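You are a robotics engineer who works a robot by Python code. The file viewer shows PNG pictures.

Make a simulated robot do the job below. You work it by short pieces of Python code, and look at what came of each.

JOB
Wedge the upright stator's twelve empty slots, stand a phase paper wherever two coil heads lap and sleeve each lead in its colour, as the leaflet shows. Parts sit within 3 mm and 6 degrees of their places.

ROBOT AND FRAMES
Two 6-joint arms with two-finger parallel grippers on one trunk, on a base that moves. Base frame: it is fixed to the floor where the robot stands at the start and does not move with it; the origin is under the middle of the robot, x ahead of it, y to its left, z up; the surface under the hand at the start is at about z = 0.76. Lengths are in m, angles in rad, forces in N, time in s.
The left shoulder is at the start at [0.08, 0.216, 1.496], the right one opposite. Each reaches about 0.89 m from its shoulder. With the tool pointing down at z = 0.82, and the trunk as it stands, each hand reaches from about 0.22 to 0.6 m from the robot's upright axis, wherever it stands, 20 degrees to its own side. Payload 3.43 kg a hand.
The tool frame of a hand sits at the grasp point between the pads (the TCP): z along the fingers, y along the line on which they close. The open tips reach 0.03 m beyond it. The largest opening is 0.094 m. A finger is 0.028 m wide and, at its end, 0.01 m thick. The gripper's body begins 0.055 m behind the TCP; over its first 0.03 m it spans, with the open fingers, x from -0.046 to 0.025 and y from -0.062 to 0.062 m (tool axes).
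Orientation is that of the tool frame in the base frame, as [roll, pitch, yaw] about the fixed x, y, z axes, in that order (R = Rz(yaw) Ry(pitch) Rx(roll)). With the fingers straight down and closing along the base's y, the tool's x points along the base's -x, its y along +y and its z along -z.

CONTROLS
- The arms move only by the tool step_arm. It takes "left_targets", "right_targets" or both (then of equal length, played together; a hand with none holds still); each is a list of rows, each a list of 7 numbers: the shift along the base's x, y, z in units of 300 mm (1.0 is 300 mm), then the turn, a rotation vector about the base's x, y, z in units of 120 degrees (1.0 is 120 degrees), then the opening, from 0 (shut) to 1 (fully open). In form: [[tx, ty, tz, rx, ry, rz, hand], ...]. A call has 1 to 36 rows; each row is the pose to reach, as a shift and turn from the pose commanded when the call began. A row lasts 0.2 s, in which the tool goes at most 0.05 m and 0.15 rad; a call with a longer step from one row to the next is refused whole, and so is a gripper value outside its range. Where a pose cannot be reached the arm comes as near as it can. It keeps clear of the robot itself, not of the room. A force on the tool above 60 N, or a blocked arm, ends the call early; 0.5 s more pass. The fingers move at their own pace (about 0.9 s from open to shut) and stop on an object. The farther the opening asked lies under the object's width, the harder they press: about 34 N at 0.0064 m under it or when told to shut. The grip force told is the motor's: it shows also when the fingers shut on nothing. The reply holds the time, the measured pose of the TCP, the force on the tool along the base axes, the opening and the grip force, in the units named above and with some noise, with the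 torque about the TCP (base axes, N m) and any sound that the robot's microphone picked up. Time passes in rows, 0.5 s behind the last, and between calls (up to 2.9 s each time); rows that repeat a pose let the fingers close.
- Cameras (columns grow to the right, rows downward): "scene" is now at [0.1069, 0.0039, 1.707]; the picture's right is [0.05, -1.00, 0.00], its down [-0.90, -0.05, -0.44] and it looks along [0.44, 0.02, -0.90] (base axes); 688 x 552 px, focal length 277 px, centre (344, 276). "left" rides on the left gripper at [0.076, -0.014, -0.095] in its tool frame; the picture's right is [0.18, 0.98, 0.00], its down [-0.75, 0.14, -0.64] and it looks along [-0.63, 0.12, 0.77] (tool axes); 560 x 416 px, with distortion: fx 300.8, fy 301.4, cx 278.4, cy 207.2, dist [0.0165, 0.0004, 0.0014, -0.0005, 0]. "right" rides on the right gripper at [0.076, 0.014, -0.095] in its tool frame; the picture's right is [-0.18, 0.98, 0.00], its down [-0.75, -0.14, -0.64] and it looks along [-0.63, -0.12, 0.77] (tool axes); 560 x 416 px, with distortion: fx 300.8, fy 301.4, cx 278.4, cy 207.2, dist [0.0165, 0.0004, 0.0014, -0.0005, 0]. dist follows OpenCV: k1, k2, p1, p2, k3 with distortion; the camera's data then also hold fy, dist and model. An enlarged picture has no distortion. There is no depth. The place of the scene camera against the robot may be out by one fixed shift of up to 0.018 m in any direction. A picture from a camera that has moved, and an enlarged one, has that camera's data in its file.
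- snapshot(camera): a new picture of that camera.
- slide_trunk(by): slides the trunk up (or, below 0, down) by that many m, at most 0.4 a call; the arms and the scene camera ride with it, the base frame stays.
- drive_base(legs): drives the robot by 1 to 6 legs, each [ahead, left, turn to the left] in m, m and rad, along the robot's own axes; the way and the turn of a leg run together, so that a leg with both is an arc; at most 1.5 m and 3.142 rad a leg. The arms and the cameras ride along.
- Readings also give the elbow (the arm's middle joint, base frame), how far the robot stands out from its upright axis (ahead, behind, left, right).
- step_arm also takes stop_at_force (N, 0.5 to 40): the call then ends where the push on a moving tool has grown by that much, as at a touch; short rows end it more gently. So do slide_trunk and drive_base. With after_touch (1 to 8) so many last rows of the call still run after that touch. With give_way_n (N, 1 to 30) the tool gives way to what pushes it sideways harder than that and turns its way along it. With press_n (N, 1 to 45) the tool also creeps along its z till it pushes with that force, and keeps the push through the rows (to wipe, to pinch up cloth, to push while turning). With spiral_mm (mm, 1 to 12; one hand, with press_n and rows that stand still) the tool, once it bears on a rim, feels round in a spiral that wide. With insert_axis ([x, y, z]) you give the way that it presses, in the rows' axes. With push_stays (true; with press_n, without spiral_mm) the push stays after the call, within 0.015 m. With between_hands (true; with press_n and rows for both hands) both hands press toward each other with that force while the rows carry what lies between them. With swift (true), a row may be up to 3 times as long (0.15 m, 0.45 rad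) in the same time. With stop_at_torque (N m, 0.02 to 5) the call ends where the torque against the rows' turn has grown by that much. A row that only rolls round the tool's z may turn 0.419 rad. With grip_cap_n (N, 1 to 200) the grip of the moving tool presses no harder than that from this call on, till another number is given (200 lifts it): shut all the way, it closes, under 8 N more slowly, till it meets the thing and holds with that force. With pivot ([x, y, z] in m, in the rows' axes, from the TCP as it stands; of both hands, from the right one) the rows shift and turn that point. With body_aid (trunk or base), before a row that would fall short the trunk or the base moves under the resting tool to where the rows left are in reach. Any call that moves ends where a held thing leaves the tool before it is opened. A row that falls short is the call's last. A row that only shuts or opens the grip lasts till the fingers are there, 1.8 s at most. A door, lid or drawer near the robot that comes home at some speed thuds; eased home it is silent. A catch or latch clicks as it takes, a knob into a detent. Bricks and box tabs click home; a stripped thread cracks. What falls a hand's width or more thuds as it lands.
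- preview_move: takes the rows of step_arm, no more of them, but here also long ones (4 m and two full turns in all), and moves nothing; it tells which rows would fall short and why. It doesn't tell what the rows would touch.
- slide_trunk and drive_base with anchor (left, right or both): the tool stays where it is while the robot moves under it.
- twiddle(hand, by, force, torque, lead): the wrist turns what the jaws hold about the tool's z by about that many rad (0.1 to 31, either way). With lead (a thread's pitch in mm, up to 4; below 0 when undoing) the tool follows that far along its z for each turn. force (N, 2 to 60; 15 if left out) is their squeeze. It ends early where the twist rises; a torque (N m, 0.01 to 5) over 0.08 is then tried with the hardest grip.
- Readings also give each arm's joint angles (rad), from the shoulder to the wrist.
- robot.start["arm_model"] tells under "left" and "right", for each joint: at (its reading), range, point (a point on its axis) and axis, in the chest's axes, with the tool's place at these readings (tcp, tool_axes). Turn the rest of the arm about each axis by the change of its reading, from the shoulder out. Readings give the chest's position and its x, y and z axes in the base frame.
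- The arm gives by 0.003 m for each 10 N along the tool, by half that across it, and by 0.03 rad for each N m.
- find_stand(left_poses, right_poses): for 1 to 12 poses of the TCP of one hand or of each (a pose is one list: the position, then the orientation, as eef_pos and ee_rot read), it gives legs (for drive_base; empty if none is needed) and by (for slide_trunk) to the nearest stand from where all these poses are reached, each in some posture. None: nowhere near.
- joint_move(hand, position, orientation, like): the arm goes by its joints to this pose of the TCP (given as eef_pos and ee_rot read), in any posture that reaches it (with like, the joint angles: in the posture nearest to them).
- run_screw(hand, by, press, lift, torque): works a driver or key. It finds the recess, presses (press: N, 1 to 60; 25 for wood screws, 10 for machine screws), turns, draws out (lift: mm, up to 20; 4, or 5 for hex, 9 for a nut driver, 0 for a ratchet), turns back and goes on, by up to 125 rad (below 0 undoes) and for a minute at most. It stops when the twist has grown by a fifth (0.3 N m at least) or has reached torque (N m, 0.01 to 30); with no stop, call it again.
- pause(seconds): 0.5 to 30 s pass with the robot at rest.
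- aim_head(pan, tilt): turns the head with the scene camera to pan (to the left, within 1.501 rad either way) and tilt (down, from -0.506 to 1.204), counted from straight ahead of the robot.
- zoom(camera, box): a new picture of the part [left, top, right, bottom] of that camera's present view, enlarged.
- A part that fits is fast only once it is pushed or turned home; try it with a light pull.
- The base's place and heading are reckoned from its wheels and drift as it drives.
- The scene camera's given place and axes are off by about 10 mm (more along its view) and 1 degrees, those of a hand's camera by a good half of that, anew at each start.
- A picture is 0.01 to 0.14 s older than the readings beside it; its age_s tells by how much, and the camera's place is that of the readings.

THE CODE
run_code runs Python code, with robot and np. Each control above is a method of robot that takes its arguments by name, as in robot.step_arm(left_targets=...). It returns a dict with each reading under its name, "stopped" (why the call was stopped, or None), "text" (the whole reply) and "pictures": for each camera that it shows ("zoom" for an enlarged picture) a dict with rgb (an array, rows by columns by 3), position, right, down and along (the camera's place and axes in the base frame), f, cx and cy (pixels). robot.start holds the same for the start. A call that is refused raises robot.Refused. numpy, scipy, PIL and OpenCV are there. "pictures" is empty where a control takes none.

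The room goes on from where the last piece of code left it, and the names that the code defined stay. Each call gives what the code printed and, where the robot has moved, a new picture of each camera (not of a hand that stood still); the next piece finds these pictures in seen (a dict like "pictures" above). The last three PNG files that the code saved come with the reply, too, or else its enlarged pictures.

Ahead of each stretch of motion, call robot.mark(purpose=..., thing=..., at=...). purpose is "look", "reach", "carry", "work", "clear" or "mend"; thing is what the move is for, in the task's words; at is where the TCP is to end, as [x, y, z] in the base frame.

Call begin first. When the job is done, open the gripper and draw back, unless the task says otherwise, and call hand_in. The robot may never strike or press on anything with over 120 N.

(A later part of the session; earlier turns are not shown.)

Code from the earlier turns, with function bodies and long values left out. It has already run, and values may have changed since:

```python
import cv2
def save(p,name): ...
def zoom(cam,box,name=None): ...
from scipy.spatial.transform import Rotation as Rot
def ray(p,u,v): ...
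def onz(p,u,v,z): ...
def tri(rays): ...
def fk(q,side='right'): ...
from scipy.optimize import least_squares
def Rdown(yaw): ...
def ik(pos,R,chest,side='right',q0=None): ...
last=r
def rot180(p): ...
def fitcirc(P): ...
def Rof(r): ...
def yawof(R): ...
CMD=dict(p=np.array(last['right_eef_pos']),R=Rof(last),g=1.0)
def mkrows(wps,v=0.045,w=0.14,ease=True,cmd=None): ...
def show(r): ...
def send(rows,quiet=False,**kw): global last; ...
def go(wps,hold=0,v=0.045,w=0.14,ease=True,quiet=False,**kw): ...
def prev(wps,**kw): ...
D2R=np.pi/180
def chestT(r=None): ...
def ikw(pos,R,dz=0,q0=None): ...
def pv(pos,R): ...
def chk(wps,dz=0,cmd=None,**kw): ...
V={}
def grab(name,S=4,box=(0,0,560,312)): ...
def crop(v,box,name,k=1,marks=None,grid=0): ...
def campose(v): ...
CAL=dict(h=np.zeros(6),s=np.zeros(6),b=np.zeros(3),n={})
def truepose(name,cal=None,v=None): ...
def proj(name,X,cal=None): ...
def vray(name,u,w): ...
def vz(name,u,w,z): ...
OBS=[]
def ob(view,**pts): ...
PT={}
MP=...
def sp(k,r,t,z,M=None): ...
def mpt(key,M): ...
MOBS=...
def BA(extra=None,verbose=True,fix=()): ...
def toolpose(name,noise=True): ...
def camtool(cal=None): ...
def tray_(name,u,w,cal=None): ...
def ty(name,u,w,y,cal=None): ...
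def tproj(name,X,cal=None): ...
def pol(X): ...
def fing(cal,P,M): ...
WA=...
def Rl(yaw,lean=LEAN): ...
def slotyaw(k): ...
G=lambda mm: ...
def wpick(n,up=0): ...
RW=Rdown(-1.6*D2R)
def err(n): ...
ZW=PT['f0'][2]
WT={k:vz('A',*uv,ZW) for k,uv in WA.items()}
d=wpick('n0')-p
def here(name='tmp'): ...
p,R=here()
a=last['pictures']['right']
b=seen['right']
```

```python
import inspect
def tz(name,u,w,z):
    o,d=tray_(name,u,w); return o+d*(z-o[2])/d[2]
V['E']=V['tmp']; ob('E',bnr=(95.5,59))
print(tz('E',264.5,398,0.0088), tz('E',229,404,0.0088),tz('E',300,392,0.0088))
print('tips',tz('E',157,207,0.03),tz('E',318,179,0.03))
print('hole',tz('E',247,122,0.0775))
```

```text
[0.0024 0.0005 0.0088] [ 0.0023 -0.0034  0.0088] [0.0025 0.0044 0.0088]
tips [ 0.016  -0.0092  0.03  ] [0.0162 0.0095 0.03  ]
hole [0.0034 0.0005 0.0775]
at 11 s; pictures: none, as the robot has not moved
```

```python
go([(CMD['p']+[0,0.0003,0],RW,0.0)],hold=1)
robot.mark(purpose='carry',thing='wedge',at=[float(x) for x in sp(0,MP['rw'],0,0.935)])
go([(CMD['p']+[0,0,0.035],RW,0.0),(CMD['p']+[0.002,-0.002,0.07],RW,0.0)],v=0.025)
v=grab('F',S=6,box=(240,40,333,215)); err('F')
crop(v,(0,0,558,1050),'a.png',grid=50)
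```

```text
t 12.4 pos [ 0.4777 -0.058   0.8721] yaw -1.9 z [ 0.0009 -0.0036] F [-0.5, -0.1, 0.1] M [0.02, -0.02, 0.03] gap 0.0068 grip 34.3 stop: None
    right joints allow a turn about the tool's z of: [3.142, -2.793]
t 13.6 pos [ 0.4785 -0.0606  0.9427] yaw -1.9 z [ 0.0008 -0.0056] F [0.0, -0.3, -0.1] M [0.0, 0.0, 0.03] gap 0.0068 grip 34.8 stop: None
    right joints allow a turn about the tool's z of: [3.142, -2.793]
F pose [ 0.4783 -0.0597  0.9411] err mm [-0.2371 -1.8743 -1.3355] mrad [-3.633  -0.8178 -2.9951]
at 14 s; pictures: scene, right, a.png
```

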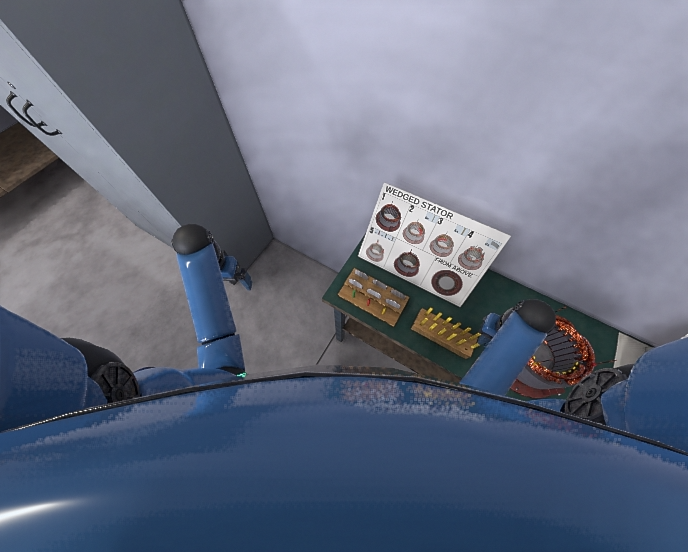

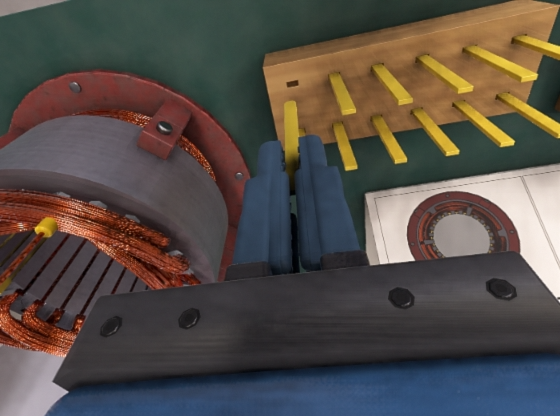

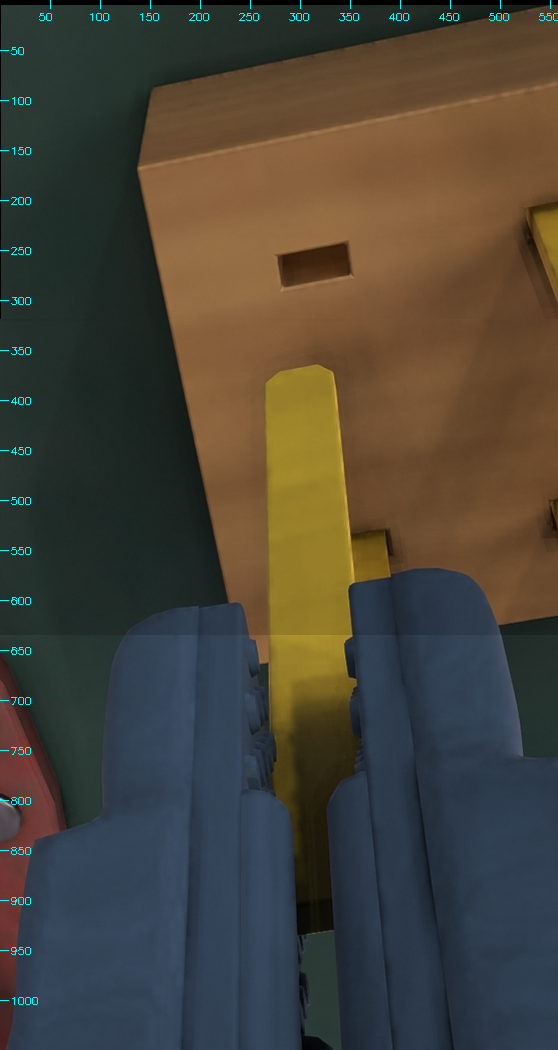

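```python
crop(V['F'],(240,230,380,440),'a.png',k=5,grid=10)
def tx(name,u,w,x):
    o,d=tray_(name,u,w); return o+d*(x-o[0])/d[0]
for x in [0.0025,0.0035,0.0045]:
    print(x,tx('F',299,367,x),tx('F',266,383,x),tx('F',333,373,x),tx('F',315,903,0.0024))
```

```text
0.0025 [ 0.0025 -0.0002  0.1125] [ 0.0025 -0.0041  0.1094] [0.0025 0.0037 0.1088] [ 0.0024 -0.001   0.0089]
0.0035 [ 0.0035 -0.0001  0.1098] [ 0.0035 -0.0039  0.1067] [0.0035 0.0038 0.1061] [ 0.0024 -0.001   0.0089]
0.0045 [0.0045 0.0001 0.1071] [ 0.0045 -0.0037  0.1041] [0.0045 0.0038 0.1035] [ 0.0024 -0.001   0.0089]
at 14 s; pictures: a.png
```

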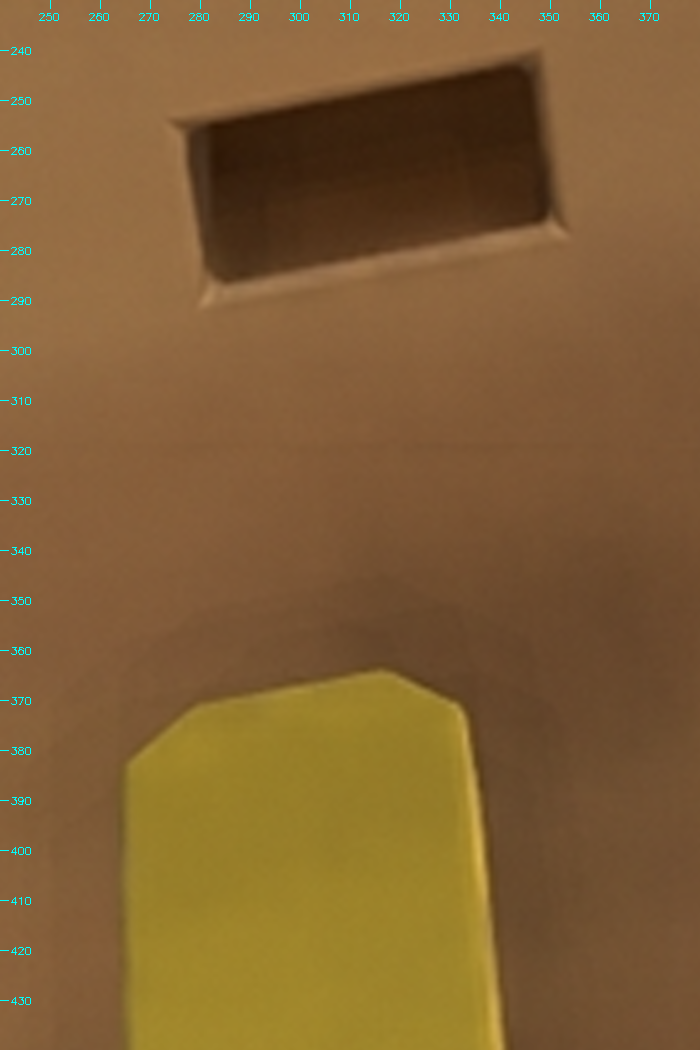

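```python
OFF=np.array([0.0012,-0.002,0.0008])
TIP=np.array([0.002,0,0.109])
def whover(k,h,tip=None):
    tip=TIP if tip is None else tip
    R=Rdown(slotyaw(k)); return sp(k,MP['rw'],0,MP['zc']+h)-R@tip-OFF,R
p,R=whover(0,0.006)
wp=[((0.515,-0.095,1.01),Rdown(-12*D2R),0),((0.56,-0.15,1.03),Rdown(-35*D2R),0),((0.571,-0.27,1.03),Rdown(-75*D2R),0),(p+[0,0.004,0.018],R,0),(p,R,0)]
chk(wp); r=prev(wp)
if 'short' not in r['text']:
    go(wp)
    v=grab('G',S=6,box=(150,20,420,220)); err('G')
    mk=[proj('G',mpt(('lip',k,s),MP))[0] for k in range(4) for s in (-1,1)]+[proj('G',mpt(('wtop',k),MP))[0] for k in (21,22,23)]
    crop(v,(0,0,1620,1000),'a.png',grid=100,marks=mk)
```

```text
rows 13 err 0.0000 j6 min -1.992 j4 min 1.40 j7 -0.18..0.75
13 every row is in reach
t 16.7 pos [ 0.571  -0.3219  0.9952] yaw -84.0 z [ 0.0007 -0.0009] F [0.6, 0.9, -0.3] M [0.03, -0.03, 0.0] gap 0.0068 grip 33.9 stop: None
    right joints allow a turn about the tool's z of: [2.269, -3.665]
G pose [ 0.571  -0.3215  0.9952] err mm [-1.1868 -2.5296 -0.2469] mrad [-2.3462 -2.2138  0.7487]
at 17 s; pictures: scene, right, a.png
```

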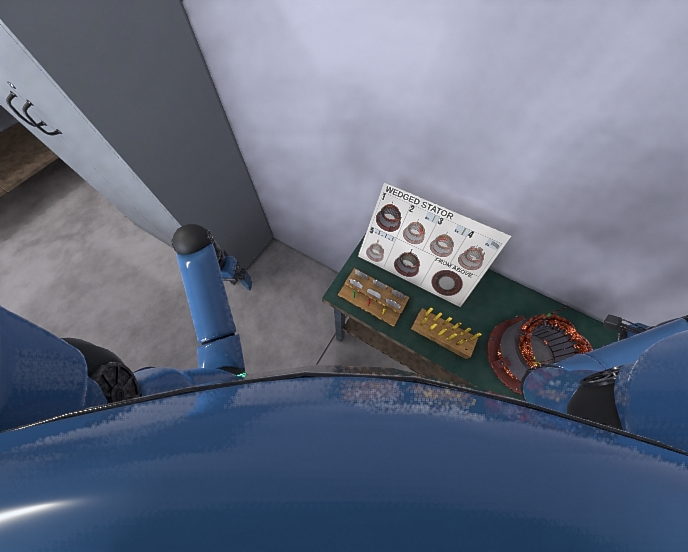

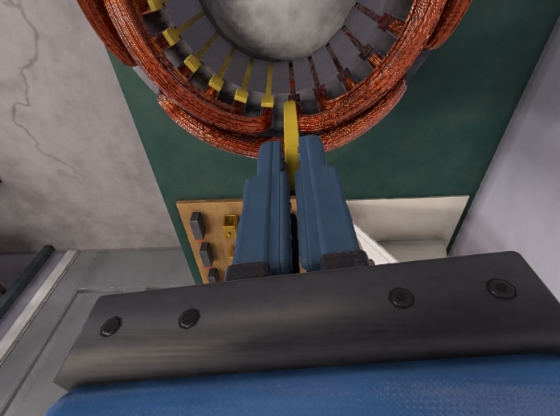

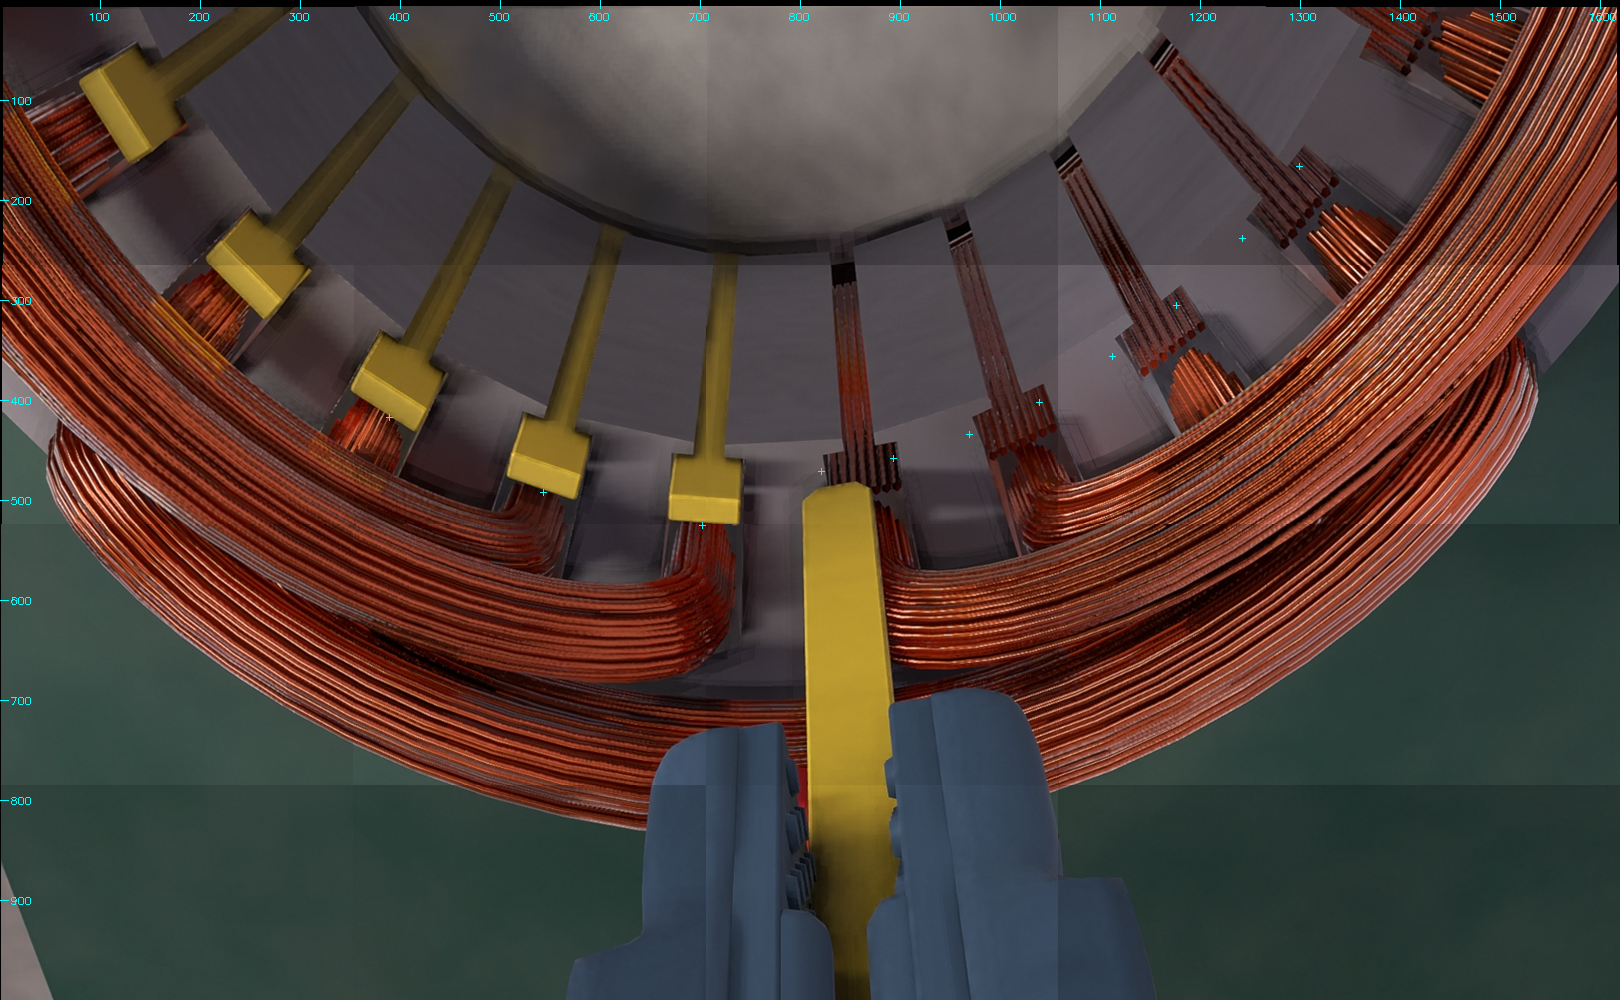

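```python
crop(V['G'],(650,400,950,560),'a.png',k=5,grid=10)
crop(V['G'],(950,130,1350,480),'b.png',k=3,grid=20)
crop(V['G'],(190,190,610,520),'c.png',k=3,grid=20)
```

```text
at 17 s; pictures: a.png, b.png, c.png
```

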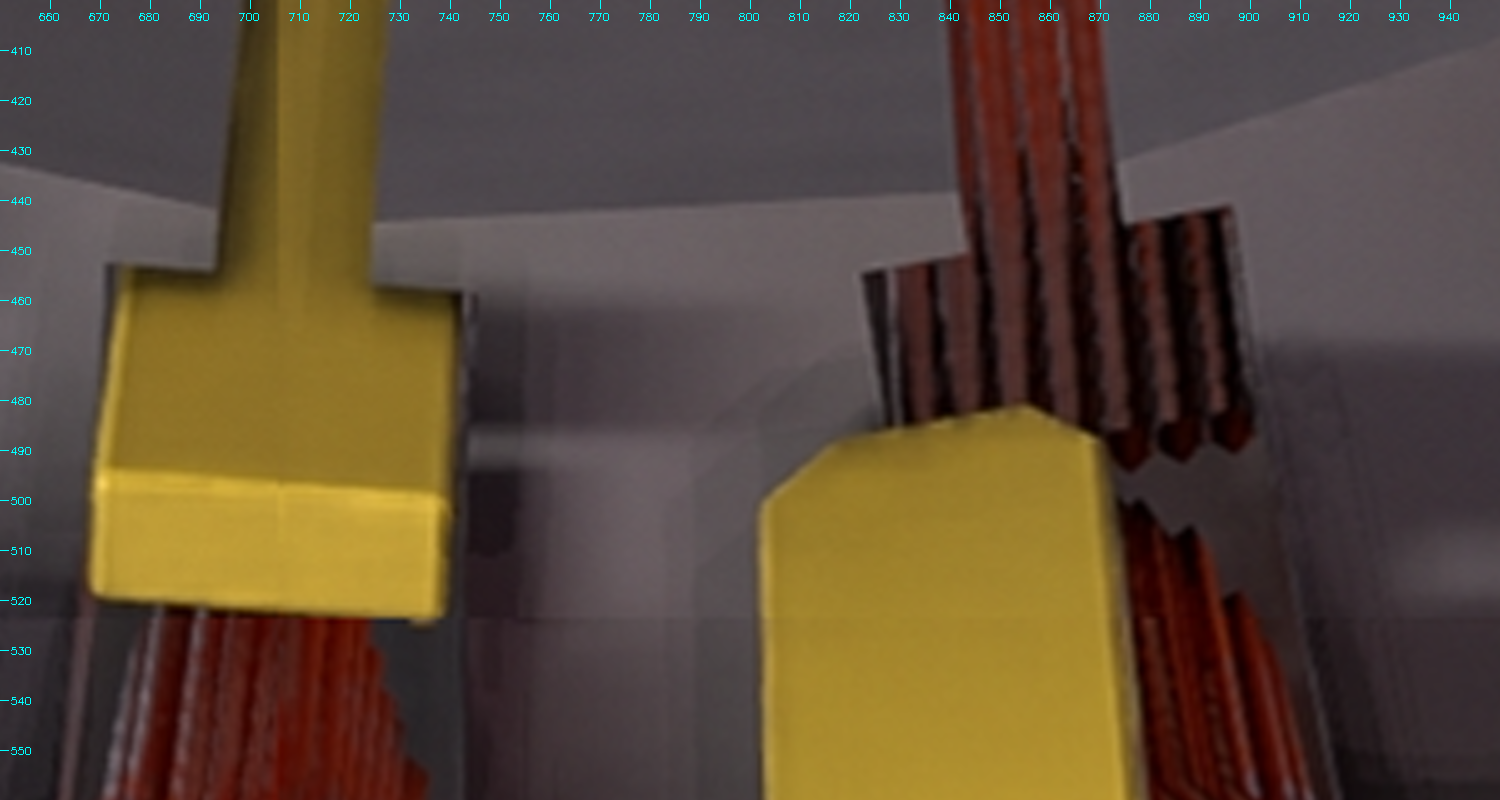

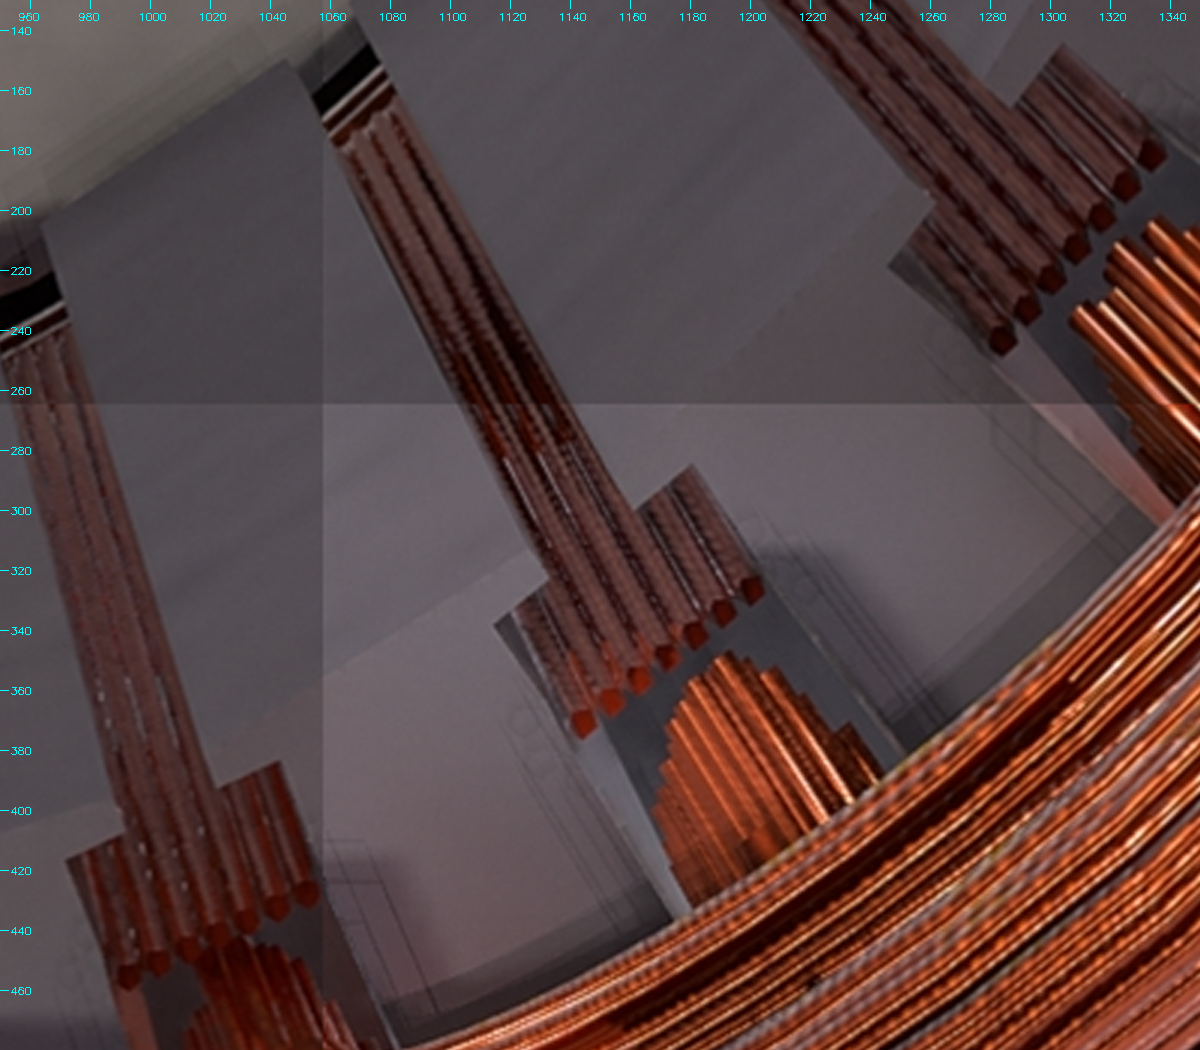

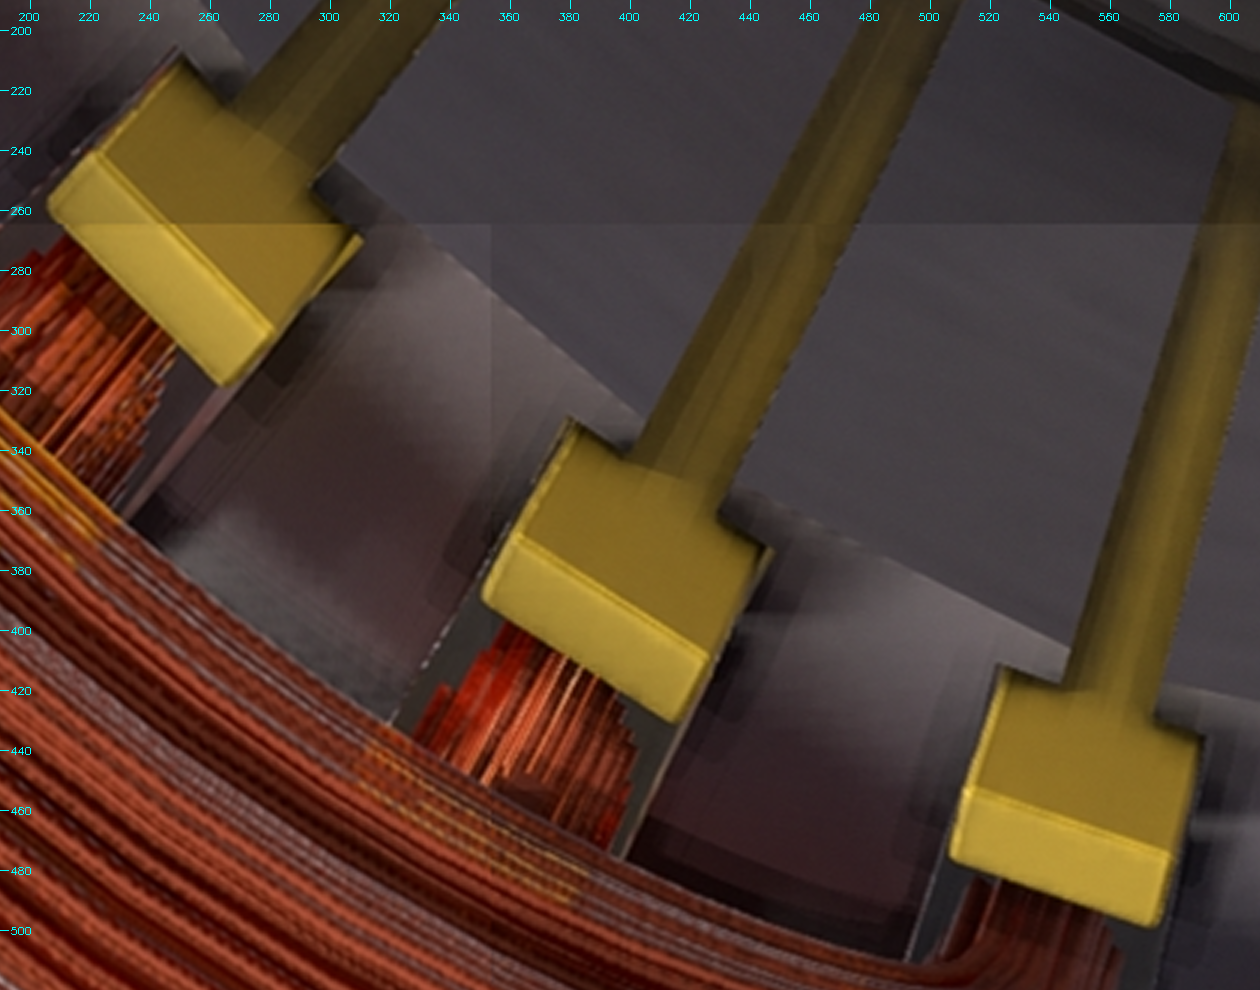

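```python
for k,(a,b) in {0:[(822.4,454.6),(897,441)],23:[(671.6,452.4),(745,459)],1:[(971.7,416.3),(1043,383.3)],2:[(1114.7,338.3),(1180.7,284.3)],3:[(1245.7,218.7),(1304,144.3)],22:[(523,410.7),(592,435)],21:[(379.3,328),(448.3,373.3)],20:[(248.3,205),(311.7,270)]}.items(): MOBS+=[('G',('lip',k,-1),a),('G',('lip',k,1),b)]
MOBS+=[('G',('mouth',0,-1),(842,438)),('G',('mouth',0,1),(873,432)),('G',('mouth',23,-1),(694,442)),('G',('mouth',23,1),(724.6,444.4))]
for k,c in {23:[(669,494),(739.5,499),(668,519),(738,524)],22:[(511.3,452),(581.3,476),(506.3,476),(576,499.7)],21:[(362.7,367.7),(426.7,410),(350,389),(415.7,431.3)],20:[(222.3,240),(281.3,301),(205,257.3),(265.3,319.3)]}.items():
    for (s,t),uv in zip([(-1,-1),(1,-1),(-1,1),(1,1)],c): MOBS.append(('G',('wcor',k,s,t),uv))
# wedge-top centres read off the first overview were rough: keep only the corner picks
MOBS[:]=[o for o in MOBS if o[1][0]!='wtop' or o[1][1] in (12,13,14,15,16,17,18)]
OBS[:]=[o for o in OBS if o[0]!='E']
NS=np.r_[[0.0008]*3,[0.002]*3]
def BA(extra=None,verbose=True):
    names=sorted({o[1] for o in OBS if sum(1 for q in OBS if q[1]==o[1])>=2}); views=sorted({o[0] for o in OBS}|{o[0] for o in MOBS})
    for n in names:
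        if n not in PT: PT[n]=tri([vray(o[0],*o[2]) for o in OBS if o[1]==n])[0]
    mk=list(MP); m0=np.array([MP[k] for k in mk])
    def unpack(x):
        cal=dict(h=x[:6],s=x[6:12],b=x[12:15],n={v:x[15+6*i:21+6*i] for i,v in enumerate(views)})
        k=15+6*len(views); return cal,{n:x[k+3*i:k+3+3*i] for i,n in enumerate(names)},dict(zip(mk,x[-len(mk):]))
    byv={v:[o for o in OBS if o[0]==v and o[1] in names] for v in views}; mv={v:[o for o in MOBS if o[0]==v] for v in views}
    def f(x):
        cal,P,M=unpack(x); res=[]
        for v in views:
            X=[P[o[1]] for o in byv[v]]+[mpt(o[1],M) for o in mv[v]]
            if X: res.append(((proj(v,np.array(X),cal)-np.array([o[2] for o in byv[v]+mv[v]]))/V[v].get('sig',0.8)).ravel())
        res+= [cal['h']/np.r_[[0.004]*3,[0.008]*3],cal['s']/np.r_[[0.015]*3,[0.015]*3],cal['b']/[0.005,0.005,0.015]]
        res+= [cal['n'][v]/NS for v in views]
        res.append((x[-len(mk):]-m0)/0.1)
        if extra: res.append(extra(cal,P,M))
        return np.concatenate(res)
    x0=np.r_[CAL['h'],CAL['s'],CAL['b'],np.concatenate([CAL['n'].get(v,np.zeros(6)) for v in views]),np.concatenate([PT[n] for n in names]),m0]
    s=least_squares(f,x0,loss='soft_l1',f_scale=2,x_scale=0.001,max_nfev=40); cal,P,M=unpack(s.x)
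    CAL['n'].update(cal.pop('n')); CAL.update(cal); PT.update(P); MP.update(M); cov=np.linalg.inv(s.jac.T@s.jac); sd=np.sqrt(np.diag(cov))
    print('cost',s.cost,len(s.fun),'h',cal['h'],'sd',sd[:6])
    print({k:'%.5f(%.2f)'%(M[k],1000*e) for k,e in zip(mk,sd[-len(mk):])})
    if verbose:
        for v in views: print(v,CAL['n'][v]*1000,[round(float(np.linalg.norm(proj(o[0],mpt(o[1],MP))[0]-o[2])),1) for o in mv[v]])
def fing(cal,P,M):
    out=[];xs=[]
    for a,b in [((407,774),(1425,606)),((499,990),(1408,862))]:
        o,d1=tray_('C',*a,cal);o,d2=tray_('C',*b,cal)
        A=np.c_[-d1,d2];bb=np.array([0,0.094,0]);s=np.linalg.solve(A.T@A,A.T@bb); p1=o+s[0]*d1;p2=o+s[1]*d2
        out+=[(p1[1]+p2[1])/2/0.0003,((p1[2]+p2[2])/2-0.03)/0.0007]+list((p2-p1-bb)/0.0004); xs.append((p1[0]+p2[0])/2)
    out.append(np.mean(xs)/0.0007); fing.xs=xs
    return np.array(out)
BA(fing); print(fing.xs,camtool()[0])
def loc(k,X):
    a=slotyaw(k); d=np.array(X)-[MP['cx'],MP['cy'],MP['zc']]; return np.array([d[0]*np.cos(a)+d[1]*np.sin(a),-d[0]*np.sin(a)+d[1]*np.cos(a),d[2]])
p,R=toolpose('G'); print('tool',loc(0,p),Rot.from_matrix(R@Rdown(slotyaw(0)).T).as_rotvec())
for z in [0.107,0.109,0.111]:
    T=tz('G',836,484.5,z); print(z,T,'tip front in slot frame',loc(0,p+R@T))
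print('wire tops',[loc(2,vz('G',1172,348,z)) for z in (MP['zc'],MP['zc']+0.001)])
```

```text
cost 71.53953111822688 368 h [-0.0066  0.0002 -0.001   0.0052 -0.0042 -0.0062] sd [0.0004 0.0006 0.0005 0.0021 0.0021 0.0018]
{'cx': '0.56709(0.70)', 'cy': '-0.25066(0.59)', 'th': '-1.59653(2.29)', 'zc': '0.88160(1.88)', 'rl': '0.06659(0.47)', 'wg': '0.00849(0.07)', 'rw': '0.06825(0.48)', 'zw': '0.89367(1.79)', 'rb': '0.06514(0.46)', 'wm': '0.00357(0.09)', 'rlead': '0.09400(100.00)', 'ztip': '0.98600(100.00)', 'ww': '0.00776(0.07)', 'tw': '0.00275(0.05)'}
A [ 0.04   -0.662   0.7846 -0.6031 -1.5723 -0.394 ] []
B [-0.0655  1.0175  0.3693  0.1823 -0.0993  0.3116] []
C [ 0.3568 -0.2148  0.174   0.4101  0.6769  0.178 ] [0.2, 0.5, 0.8, 0.3, 0.4, 0.6, 0.2, 0.1, 0.2, 0.2, 1.0, 0.9, 0.6, 0.5, 0.5, 0.5, 0.3, 0.4, 0.3, 0.5, 2.4, 2.9, 0.5, 0.4, 2.7, 1.6, 1.0, 0.7, 1.9, 0.8, 1.1]
D [-0.7308 -0.051  -0.2238 -0.5804  2.1603  0.3682] []
G [ 0.3823  0.0675 -0.2663 -0.0586 -0.2014 -1.3851] [0.3, 1.2, 0.2, 0.5, 0.4, 0.4, 0.4, 0.6, 0.8, 0.3, 0.7, 2.6, 0.4, 0.4, 0.4, 1.2, 0.2, 0.5, 0.7, 0.3, 0.4, 0.8, 0.5, 0.1, 1.2, 0.4, 0.5, 1.5, 1.2, 0.7, 0.3, 0.2, 0.6, 1.0, 1.1, 0.3]
SA [-0.0161 -0.0241 -0.1124 -0.4256  0.4294 -0.1283] []
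ra [-0.0523 -0.0014 -0.7201  0.4326 -0.3127 -0.4888] [0.8, 1.1, 0.7, 2.7, 1.4, 2.0, 0.5, 1.4]
zb [-0.0116 -0.0766 -0.01   -0.5114 -0.0787  0.5829] []
zc [ 0.0254  0.099   0.137   0.5972 -0.3229 -0.6199] []
zr [ 0.0247 -0.0474 -0.1109  0.4064 -0.0829  0.6806] []
[np.float64(0.014193837731399782), np.float64(-0.012705965879161743)] [ 0.0773  0.0081 -0.0959]
tool [ 0.0709 -0.0032  0.1134] [-0.0024 -0.0024  0.0002]
0.107 [ 0.0032 -0.0001  0.107 ] tip front in slot frame [ 0.068  -0.0031  0.0063]
0.109 [ 0.0025 -0.0002  0.109 ] tip front in slot frame [ 0.0687 -0.0031  0.0043]
0.111 [ 0.0017 -0.0002  0.111 ] tip front in slot frame [ 0.0694 -0.0032  0.0023]
wire tops [array([ 0.0716, -0.    ,  0.    ]), array([0.0712, 0.    , 0.001 ])]
at 17 s; pictures: none, as the robot has not moved
```

```python
def anchor(name,obs,verbose=True):
    """fit only this view's pose to known points: obs=[(X,uv)]"""
    X=np.array([o[0] for o in obs]);U=np.array([o[1] for o in obs],float)
    def f(e):
        CAL['n'][name]=e; return np.r_[((proj(name,X)-U)/0.7).ravel(),e/NS]
    s=least_squares(f,np.zeros(6),loss='soft_l1',f_scale=2,x_scale=0.001); CAL['n'][name]=s.x
    if verbose: print(name,'corr',s.x*1000,'res',np.round(np.linalg.norm(proj(name,X)-U,axis=1),1))
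anchor('E',[(PT['bnr'],(95.5,59)),(PT['n1'],(566,362)),(PT['n0'],(266,409))])
pE,RE=toolpose('E'); zt=(RE.T@(PT['n0']-pE))[2]; zh=(RE.T@(np.r_[PT['n0'][:2],PT['bnr'][2]]-pE))[2]
a=tz('E',264.5,398,zt); b=tz('E',247,122,zh); print(a,b)
o,d=tray_('F',299,367); T=tri([(o,d),(a,(b-a)/np.linalg.norm(b-a))]); print('tip',T)
ZT=T[0][2]
p,R=toolpose('G'); T=tz('G',836,484.5,ZT); L=loc(0,p+R@T); print(L)
def s2w(k,d): a=slotyaw(k); return np.array([d[0]*np.cos(a)-d[1]*np.sin(a),d[0]*np.sin(a)+d[1]*np.cos(a),d[2]])
RF=0.0672
d=s2w(0,[RF-L[0],-L[1],0.002-L[2]]); print(d)
go([(CMD['p']+d,CMD['R'],0)],hold=1)
v=grab('H',S=6,box=(245,65,338,134)); err('H')
crop(v,(0,100,558,330),'a.png',k=3,grid=10)
```

```text
E corr [ 0.2934 -1.2988  1.0236 -1.8712 -1.6874  0.7569] res [0.7 0.5 0.6]
[0.0007 0.0006 0.0083] [0.0019 0.0006 0.0768]
tip (array([0.0025, 0.0004, 0.1079]), [np.float64(0.00022185657712069142), np.float64(0.00022185657712068882)])
[ 0.0683 -0.0031  0.0054]
[ 0.003   0.0014 -0.0034]
t 17.1 pos [ 0.5731 -0.3221  0.9944] yaw -83.9 z [-0.0051 -0.0046] F [-1.9, -0.8, 3.7] M [0.02, 0.14, 0.0] gap 0.0068 grip 34.0 stop: None
    right joints allow a turn about the tool's z of: [2.269, -3.665]
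H pose [ 0.5745 -0.3207  0.9932] err mm [-0.57   -3.157   1.1719] mrad [-4.527   3.6901  1.2179]
at 17 s; pictures: scene, a.png
```

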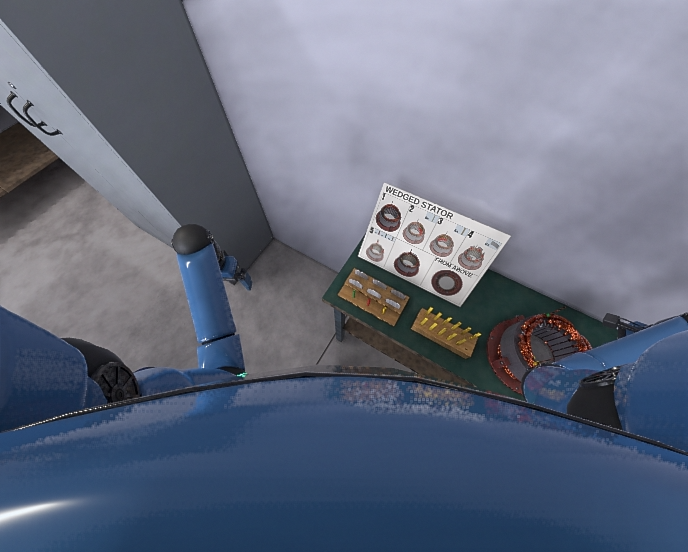

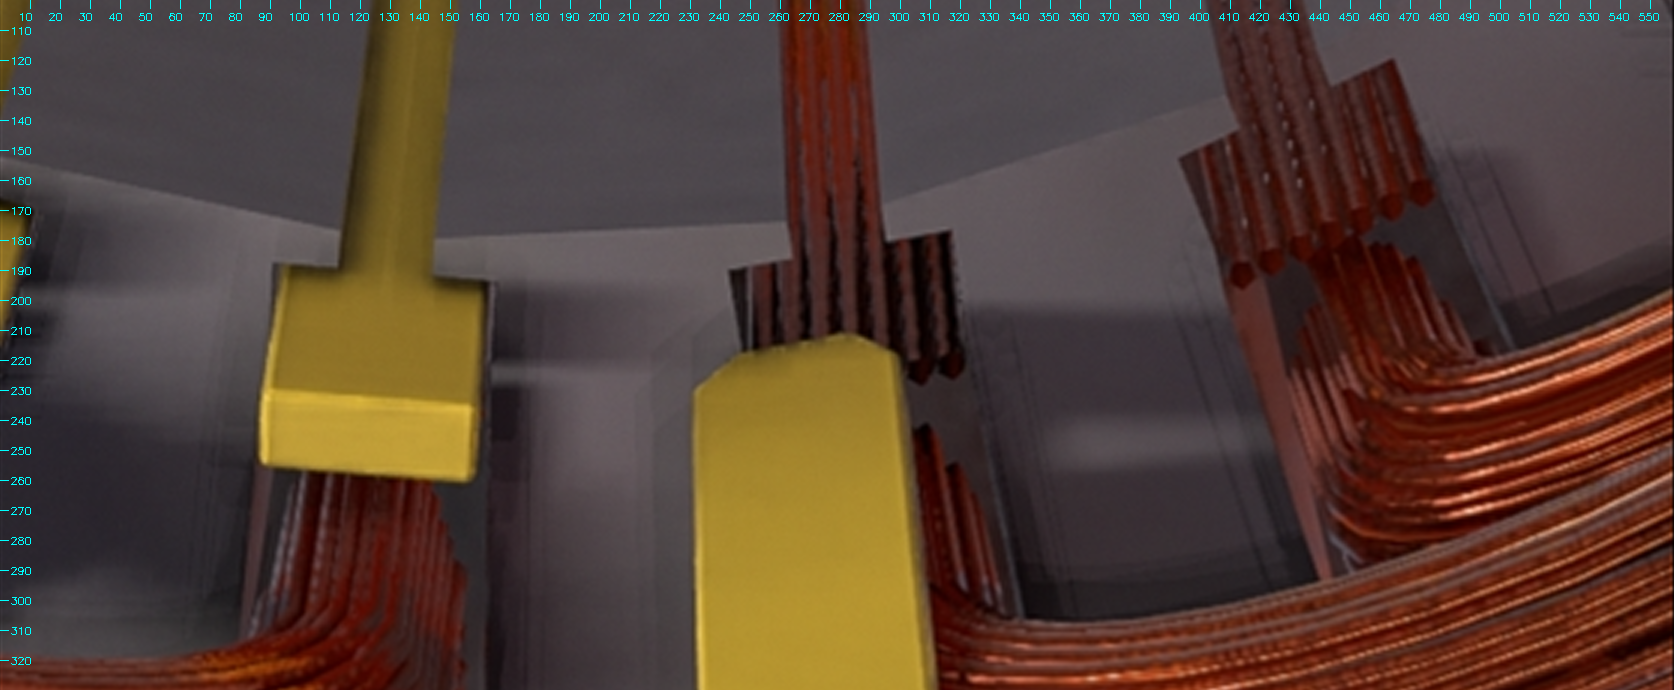

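```python
lip=lambda k,s: mpt(('lip',k,s),MP); wc=lambda k,s,t: mpt(('wcor',k,s,t),MP)
anchor('H',[(lip(0,-1),(243,189.7)),(lip(0,1),(317,176.5)),(lip(23,-1),(91.3,187.7)),(lip(23,1),(165.3,194)),(lip(1,-1),(393,152.3)),(lip(1,1),(464.7,119.3)),(wc(23,-1,-1),(88,230)),(wc(23,1,-1),(158.7,234.7)),(wc(23,-1,1),(86.7,255)),(wc(23,1,1),(157.7,260.5))])
p,R=toolpose('H'); print('tool',loc(0,p),Rot.from_matrix(R@Rdown(slotyaw(0)).T).as_rotvec())
for z in [0.107,0.109,0.111,0.113]:
    T=tz('H',265.5,214,z); print(z,T,loc(0,p+R@T))
print(tz('G',836,484.5,0.109))
```

```text
H corr [-1.3862 -0.4756  0.1212 -0.293   0.1709 -0.9823] res [0.4 0.2 0.2 0.3 0.4 0.2 0.1 1.1 0.6 0.7]
tool [ 0.0708 -0.0014  0.1117] [-0.0048  0.0039  0.0011]
0.107 [ 0.0033 -0.0001  0.107 ] [ 0.068  -0.002   0.0047]
0.109 [ 0.0025 -0.0002  0.109 ] [ 0.0688 -0.0021  0.0027]
0.111 [ 0.0018 -0.0003  0.111 ] [ 0.0695 -0.0022  0.0007]
0.113 [ 0.0011 -0.0004  0.113 ] [ 0.0702 -0.0022 -0.0013]
[ 0.0025 -0.0002  0.109 ]
at 17 s; pictures: none, as the robot has not moved
```

```python
robot.mark(purpose='mend',thing='wedge',at=[float(x) for x in CMD['p']])
go([(CMD['p']+s2w(0,[-0.0007,0,0.0035]),CMD['R'],0)],hold=1)
v=grab('I',S=6,box=(245,65,338,134)); err('I')
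crop(v,(0,100,558,330),'a.png',k=3,grid=10)
```

```text
t 17.8 pos [ 0.5751 -0.3197  0.9938] yaw -83.9 z [-0.0001 -0.005 ] F [-0.4, 0.6, 0.7] M [-0.03, -0.03, 0.01] gap 0.0068 grip 34.2 stop: None
    right joints allow a turn about the tool's z of: [2.269, -3.665]
I pose [ 0.5751 -0.3189  0.9934] err mm [ 0.0837 -1.9725 -2.1392] mrad [-3.6111 -2.6247  2.2719]
at 18 s; pictures: scene, a.png
```

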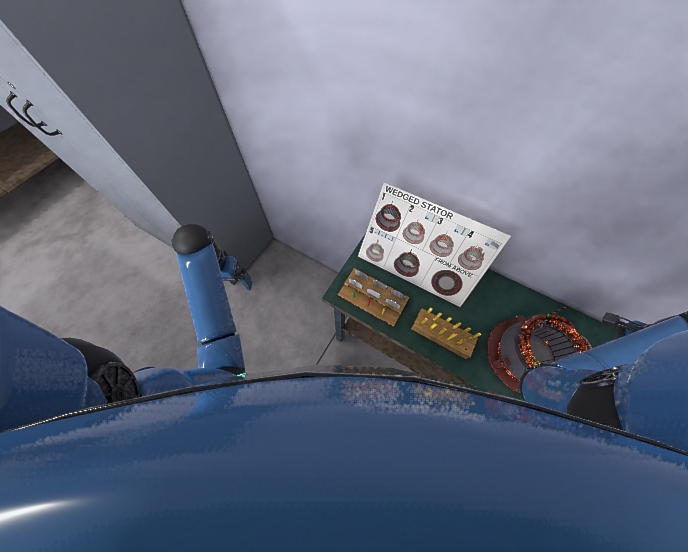

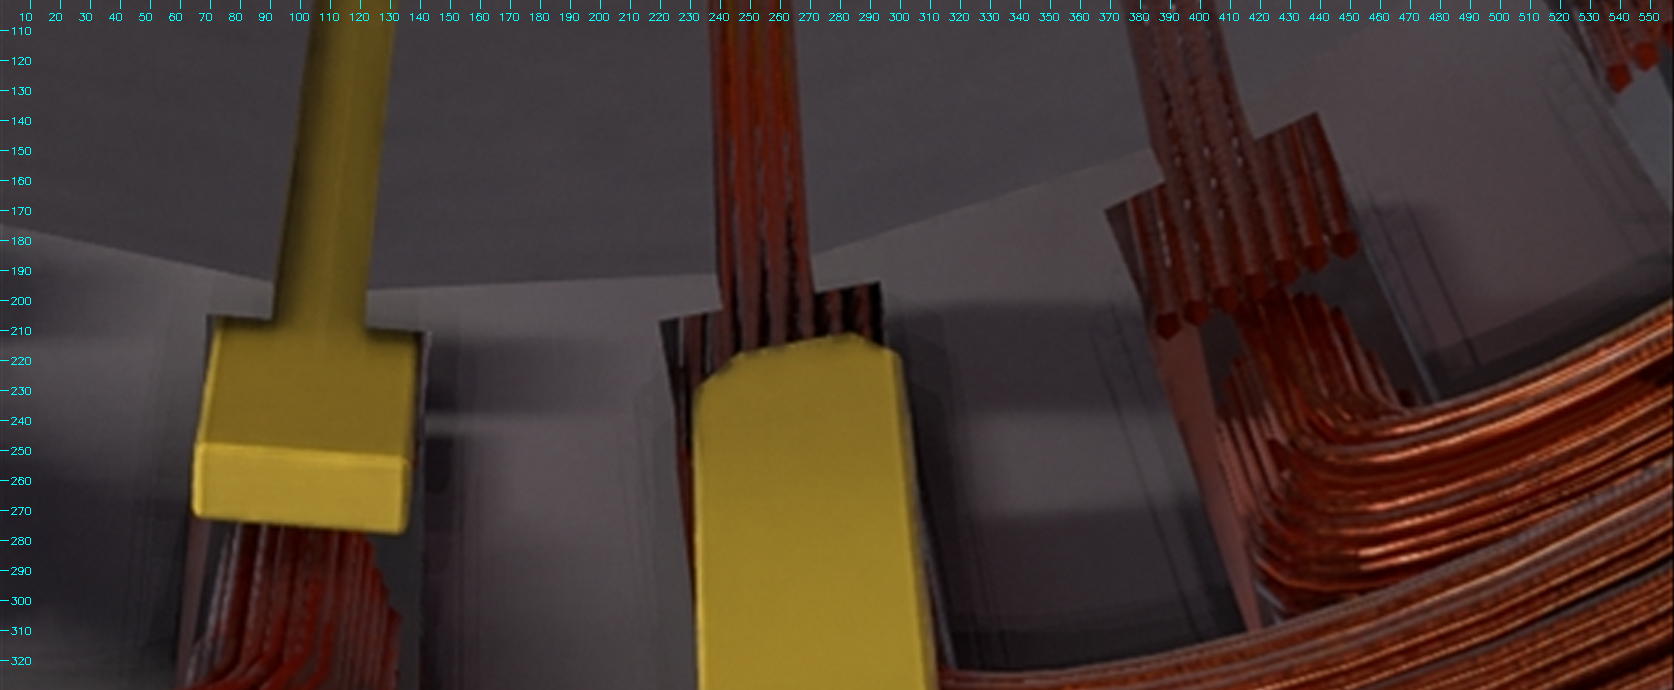

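```python
anchor('I',[(lip(0,-1),(220,206.7)),(lip(0,1),(293.5,193.7)),(lip(23,-1),(69,204.5)),(lip(23,1),(143,210.7)),(lip(1,-1),(368.3,169.3)),(lip(1,1),(439.3,137)),(wc(23,-1,-1),(65.5,247.3)),(wc(23,1,-1),(136.3,252)),(wc(23,-1,1),(64,272)),(wc(23,1,1),(135,277.5))])
p,R=toolpose('I'); print('tool',loc(0,p),Rot.from_matrix(R@Rdown(slotyaw(0)).T).as_rotvec())
for z in [0.109,0.1115]:
    T=tz('I',265.5,214,z); print(z,T,loc(0,p+R@T))
print('axis: top',loc(0,p+R@np.array([0.0007,0,0.0083])))
```

```text
I corr [ 0.0435 -0.6578  0.0899 -0.3927 -0.3906 -0.4824] res [0.3 0.4 0.1 0.4 0.7 0.1 0.1 1.1 0.9 0.7]
tool [0.0693 0.0008 0.1119] [-0.004  -0.003   0.0027]
0.109 [ 0.0025 -0.0002  0.109 ] [0.0673 0.0009 0.0029]
0.1115 [ 0.0016 -0.0003  0.1115] [0.0682 0.0008 0.0004]
axis: top [0.0687 0.0008 0.1036]
at 18 s; pictures: none, as the robot has not moved
```

```python
robot.mark(purpose='carry',thing='wedge',at=[float(x) for x in sp(0,MP['rw'],0,0.945)])
p0=CMD['p']+s2w(0,[-0.0005,-0.0007,0])
go([(p0+[0,0,-0.001],CMD['R'],0),(p0+[0,0,-0.016],CMD['R'],0)],v=0.004,ease=False,stop_at_force=6)
v=grab('J',S=6,box=(245,65,338,134)); err('J')
crop(v,(0,100,558,414),'a.png',k=2,grid=20)
```

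```text
t 19.3 pos [ 0.5758 -0.3197  0.9807] yaw -83.9 z [-0.0022 -0.0043] F [-0.9, 1.0, 0.0] M [0.01, 0.08, 0.0] gap 0.0068 grip 33.8 stop: None
    right joints allow a turn about the tool's z of: [2.269, -3.665]
J pose [ 0.5755 -0.3186  0.9813] err mm [ 1.2007 -2.1431  1.7073] mrad [-4.1382 -1.6676  1.7421]
at 19 s; pictures: scene, right, a.png
```

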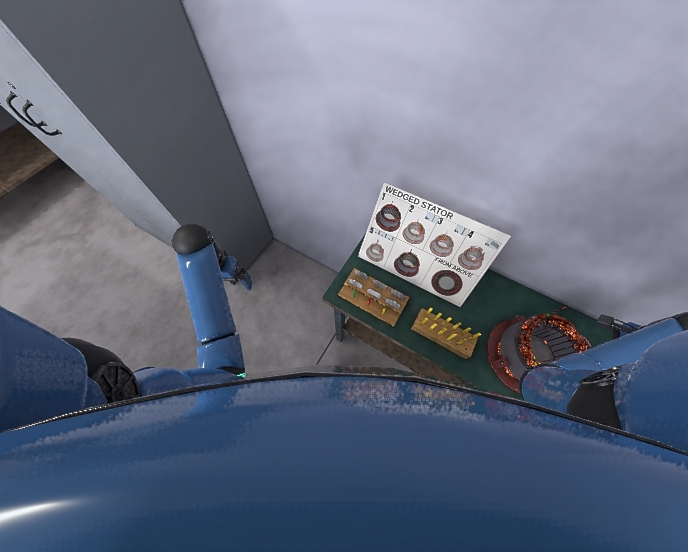

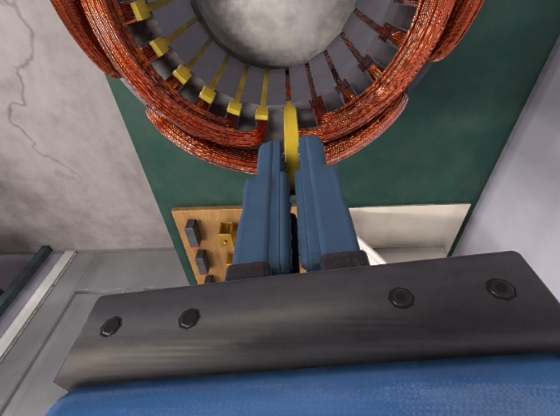

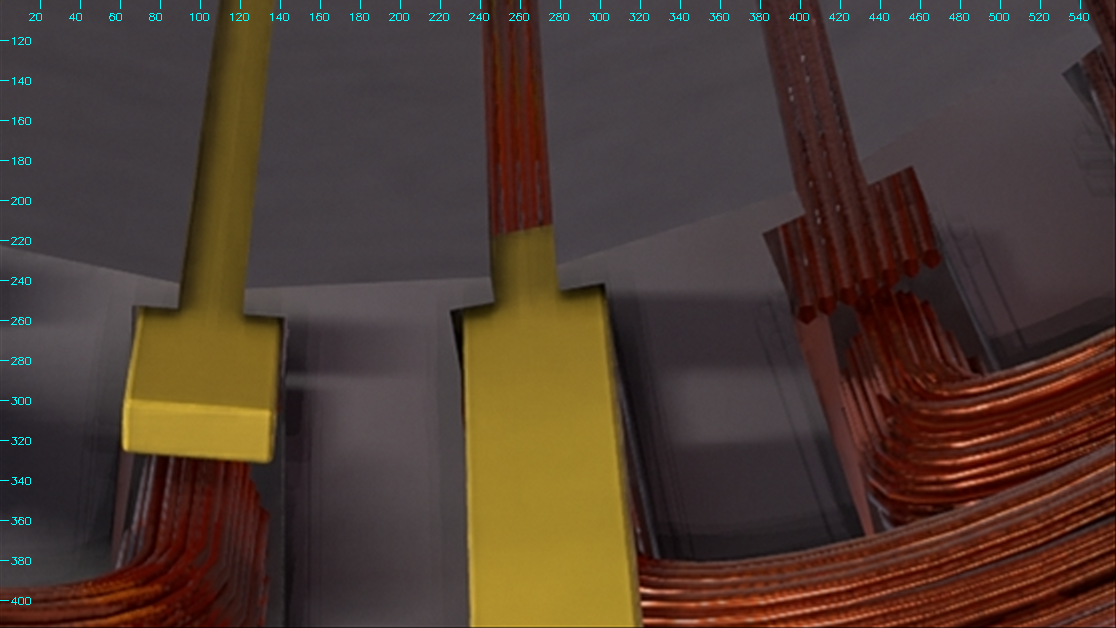

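```python
go([(CMD['p']+[0,0,-0.036]+s2w(0,[0,-0.0004,0]),CMD['R'],0)],v=0.005,ease=False,stop_at_force=10,hold=1)
v=grab('K',S=5,box=(225,70,360,200)); err('K')
crop(v,(0,0,675,650),'a.png',k=1.5,grid=50)
```

```text
t 21.2 pos [ 0.5739 -0.3191  0.9468] yaw -83.9 z [ 0.001  -0.0039] F [0.0, 0.4, 4.9] M [0.18, -0.08, 0.02] gap 0.0068 grip 34.2 stop: None
    right joints allow a turn about the tool's z of: [2.269, -3.665]
K pose [ 0.5738 -0.3176  0.9464] err mm [-0.1214 -1.1136  2.831 ] mrad [-3.2136 -2.4823  1.7773]
at 21 s; pictures: scene, right, a.png
```

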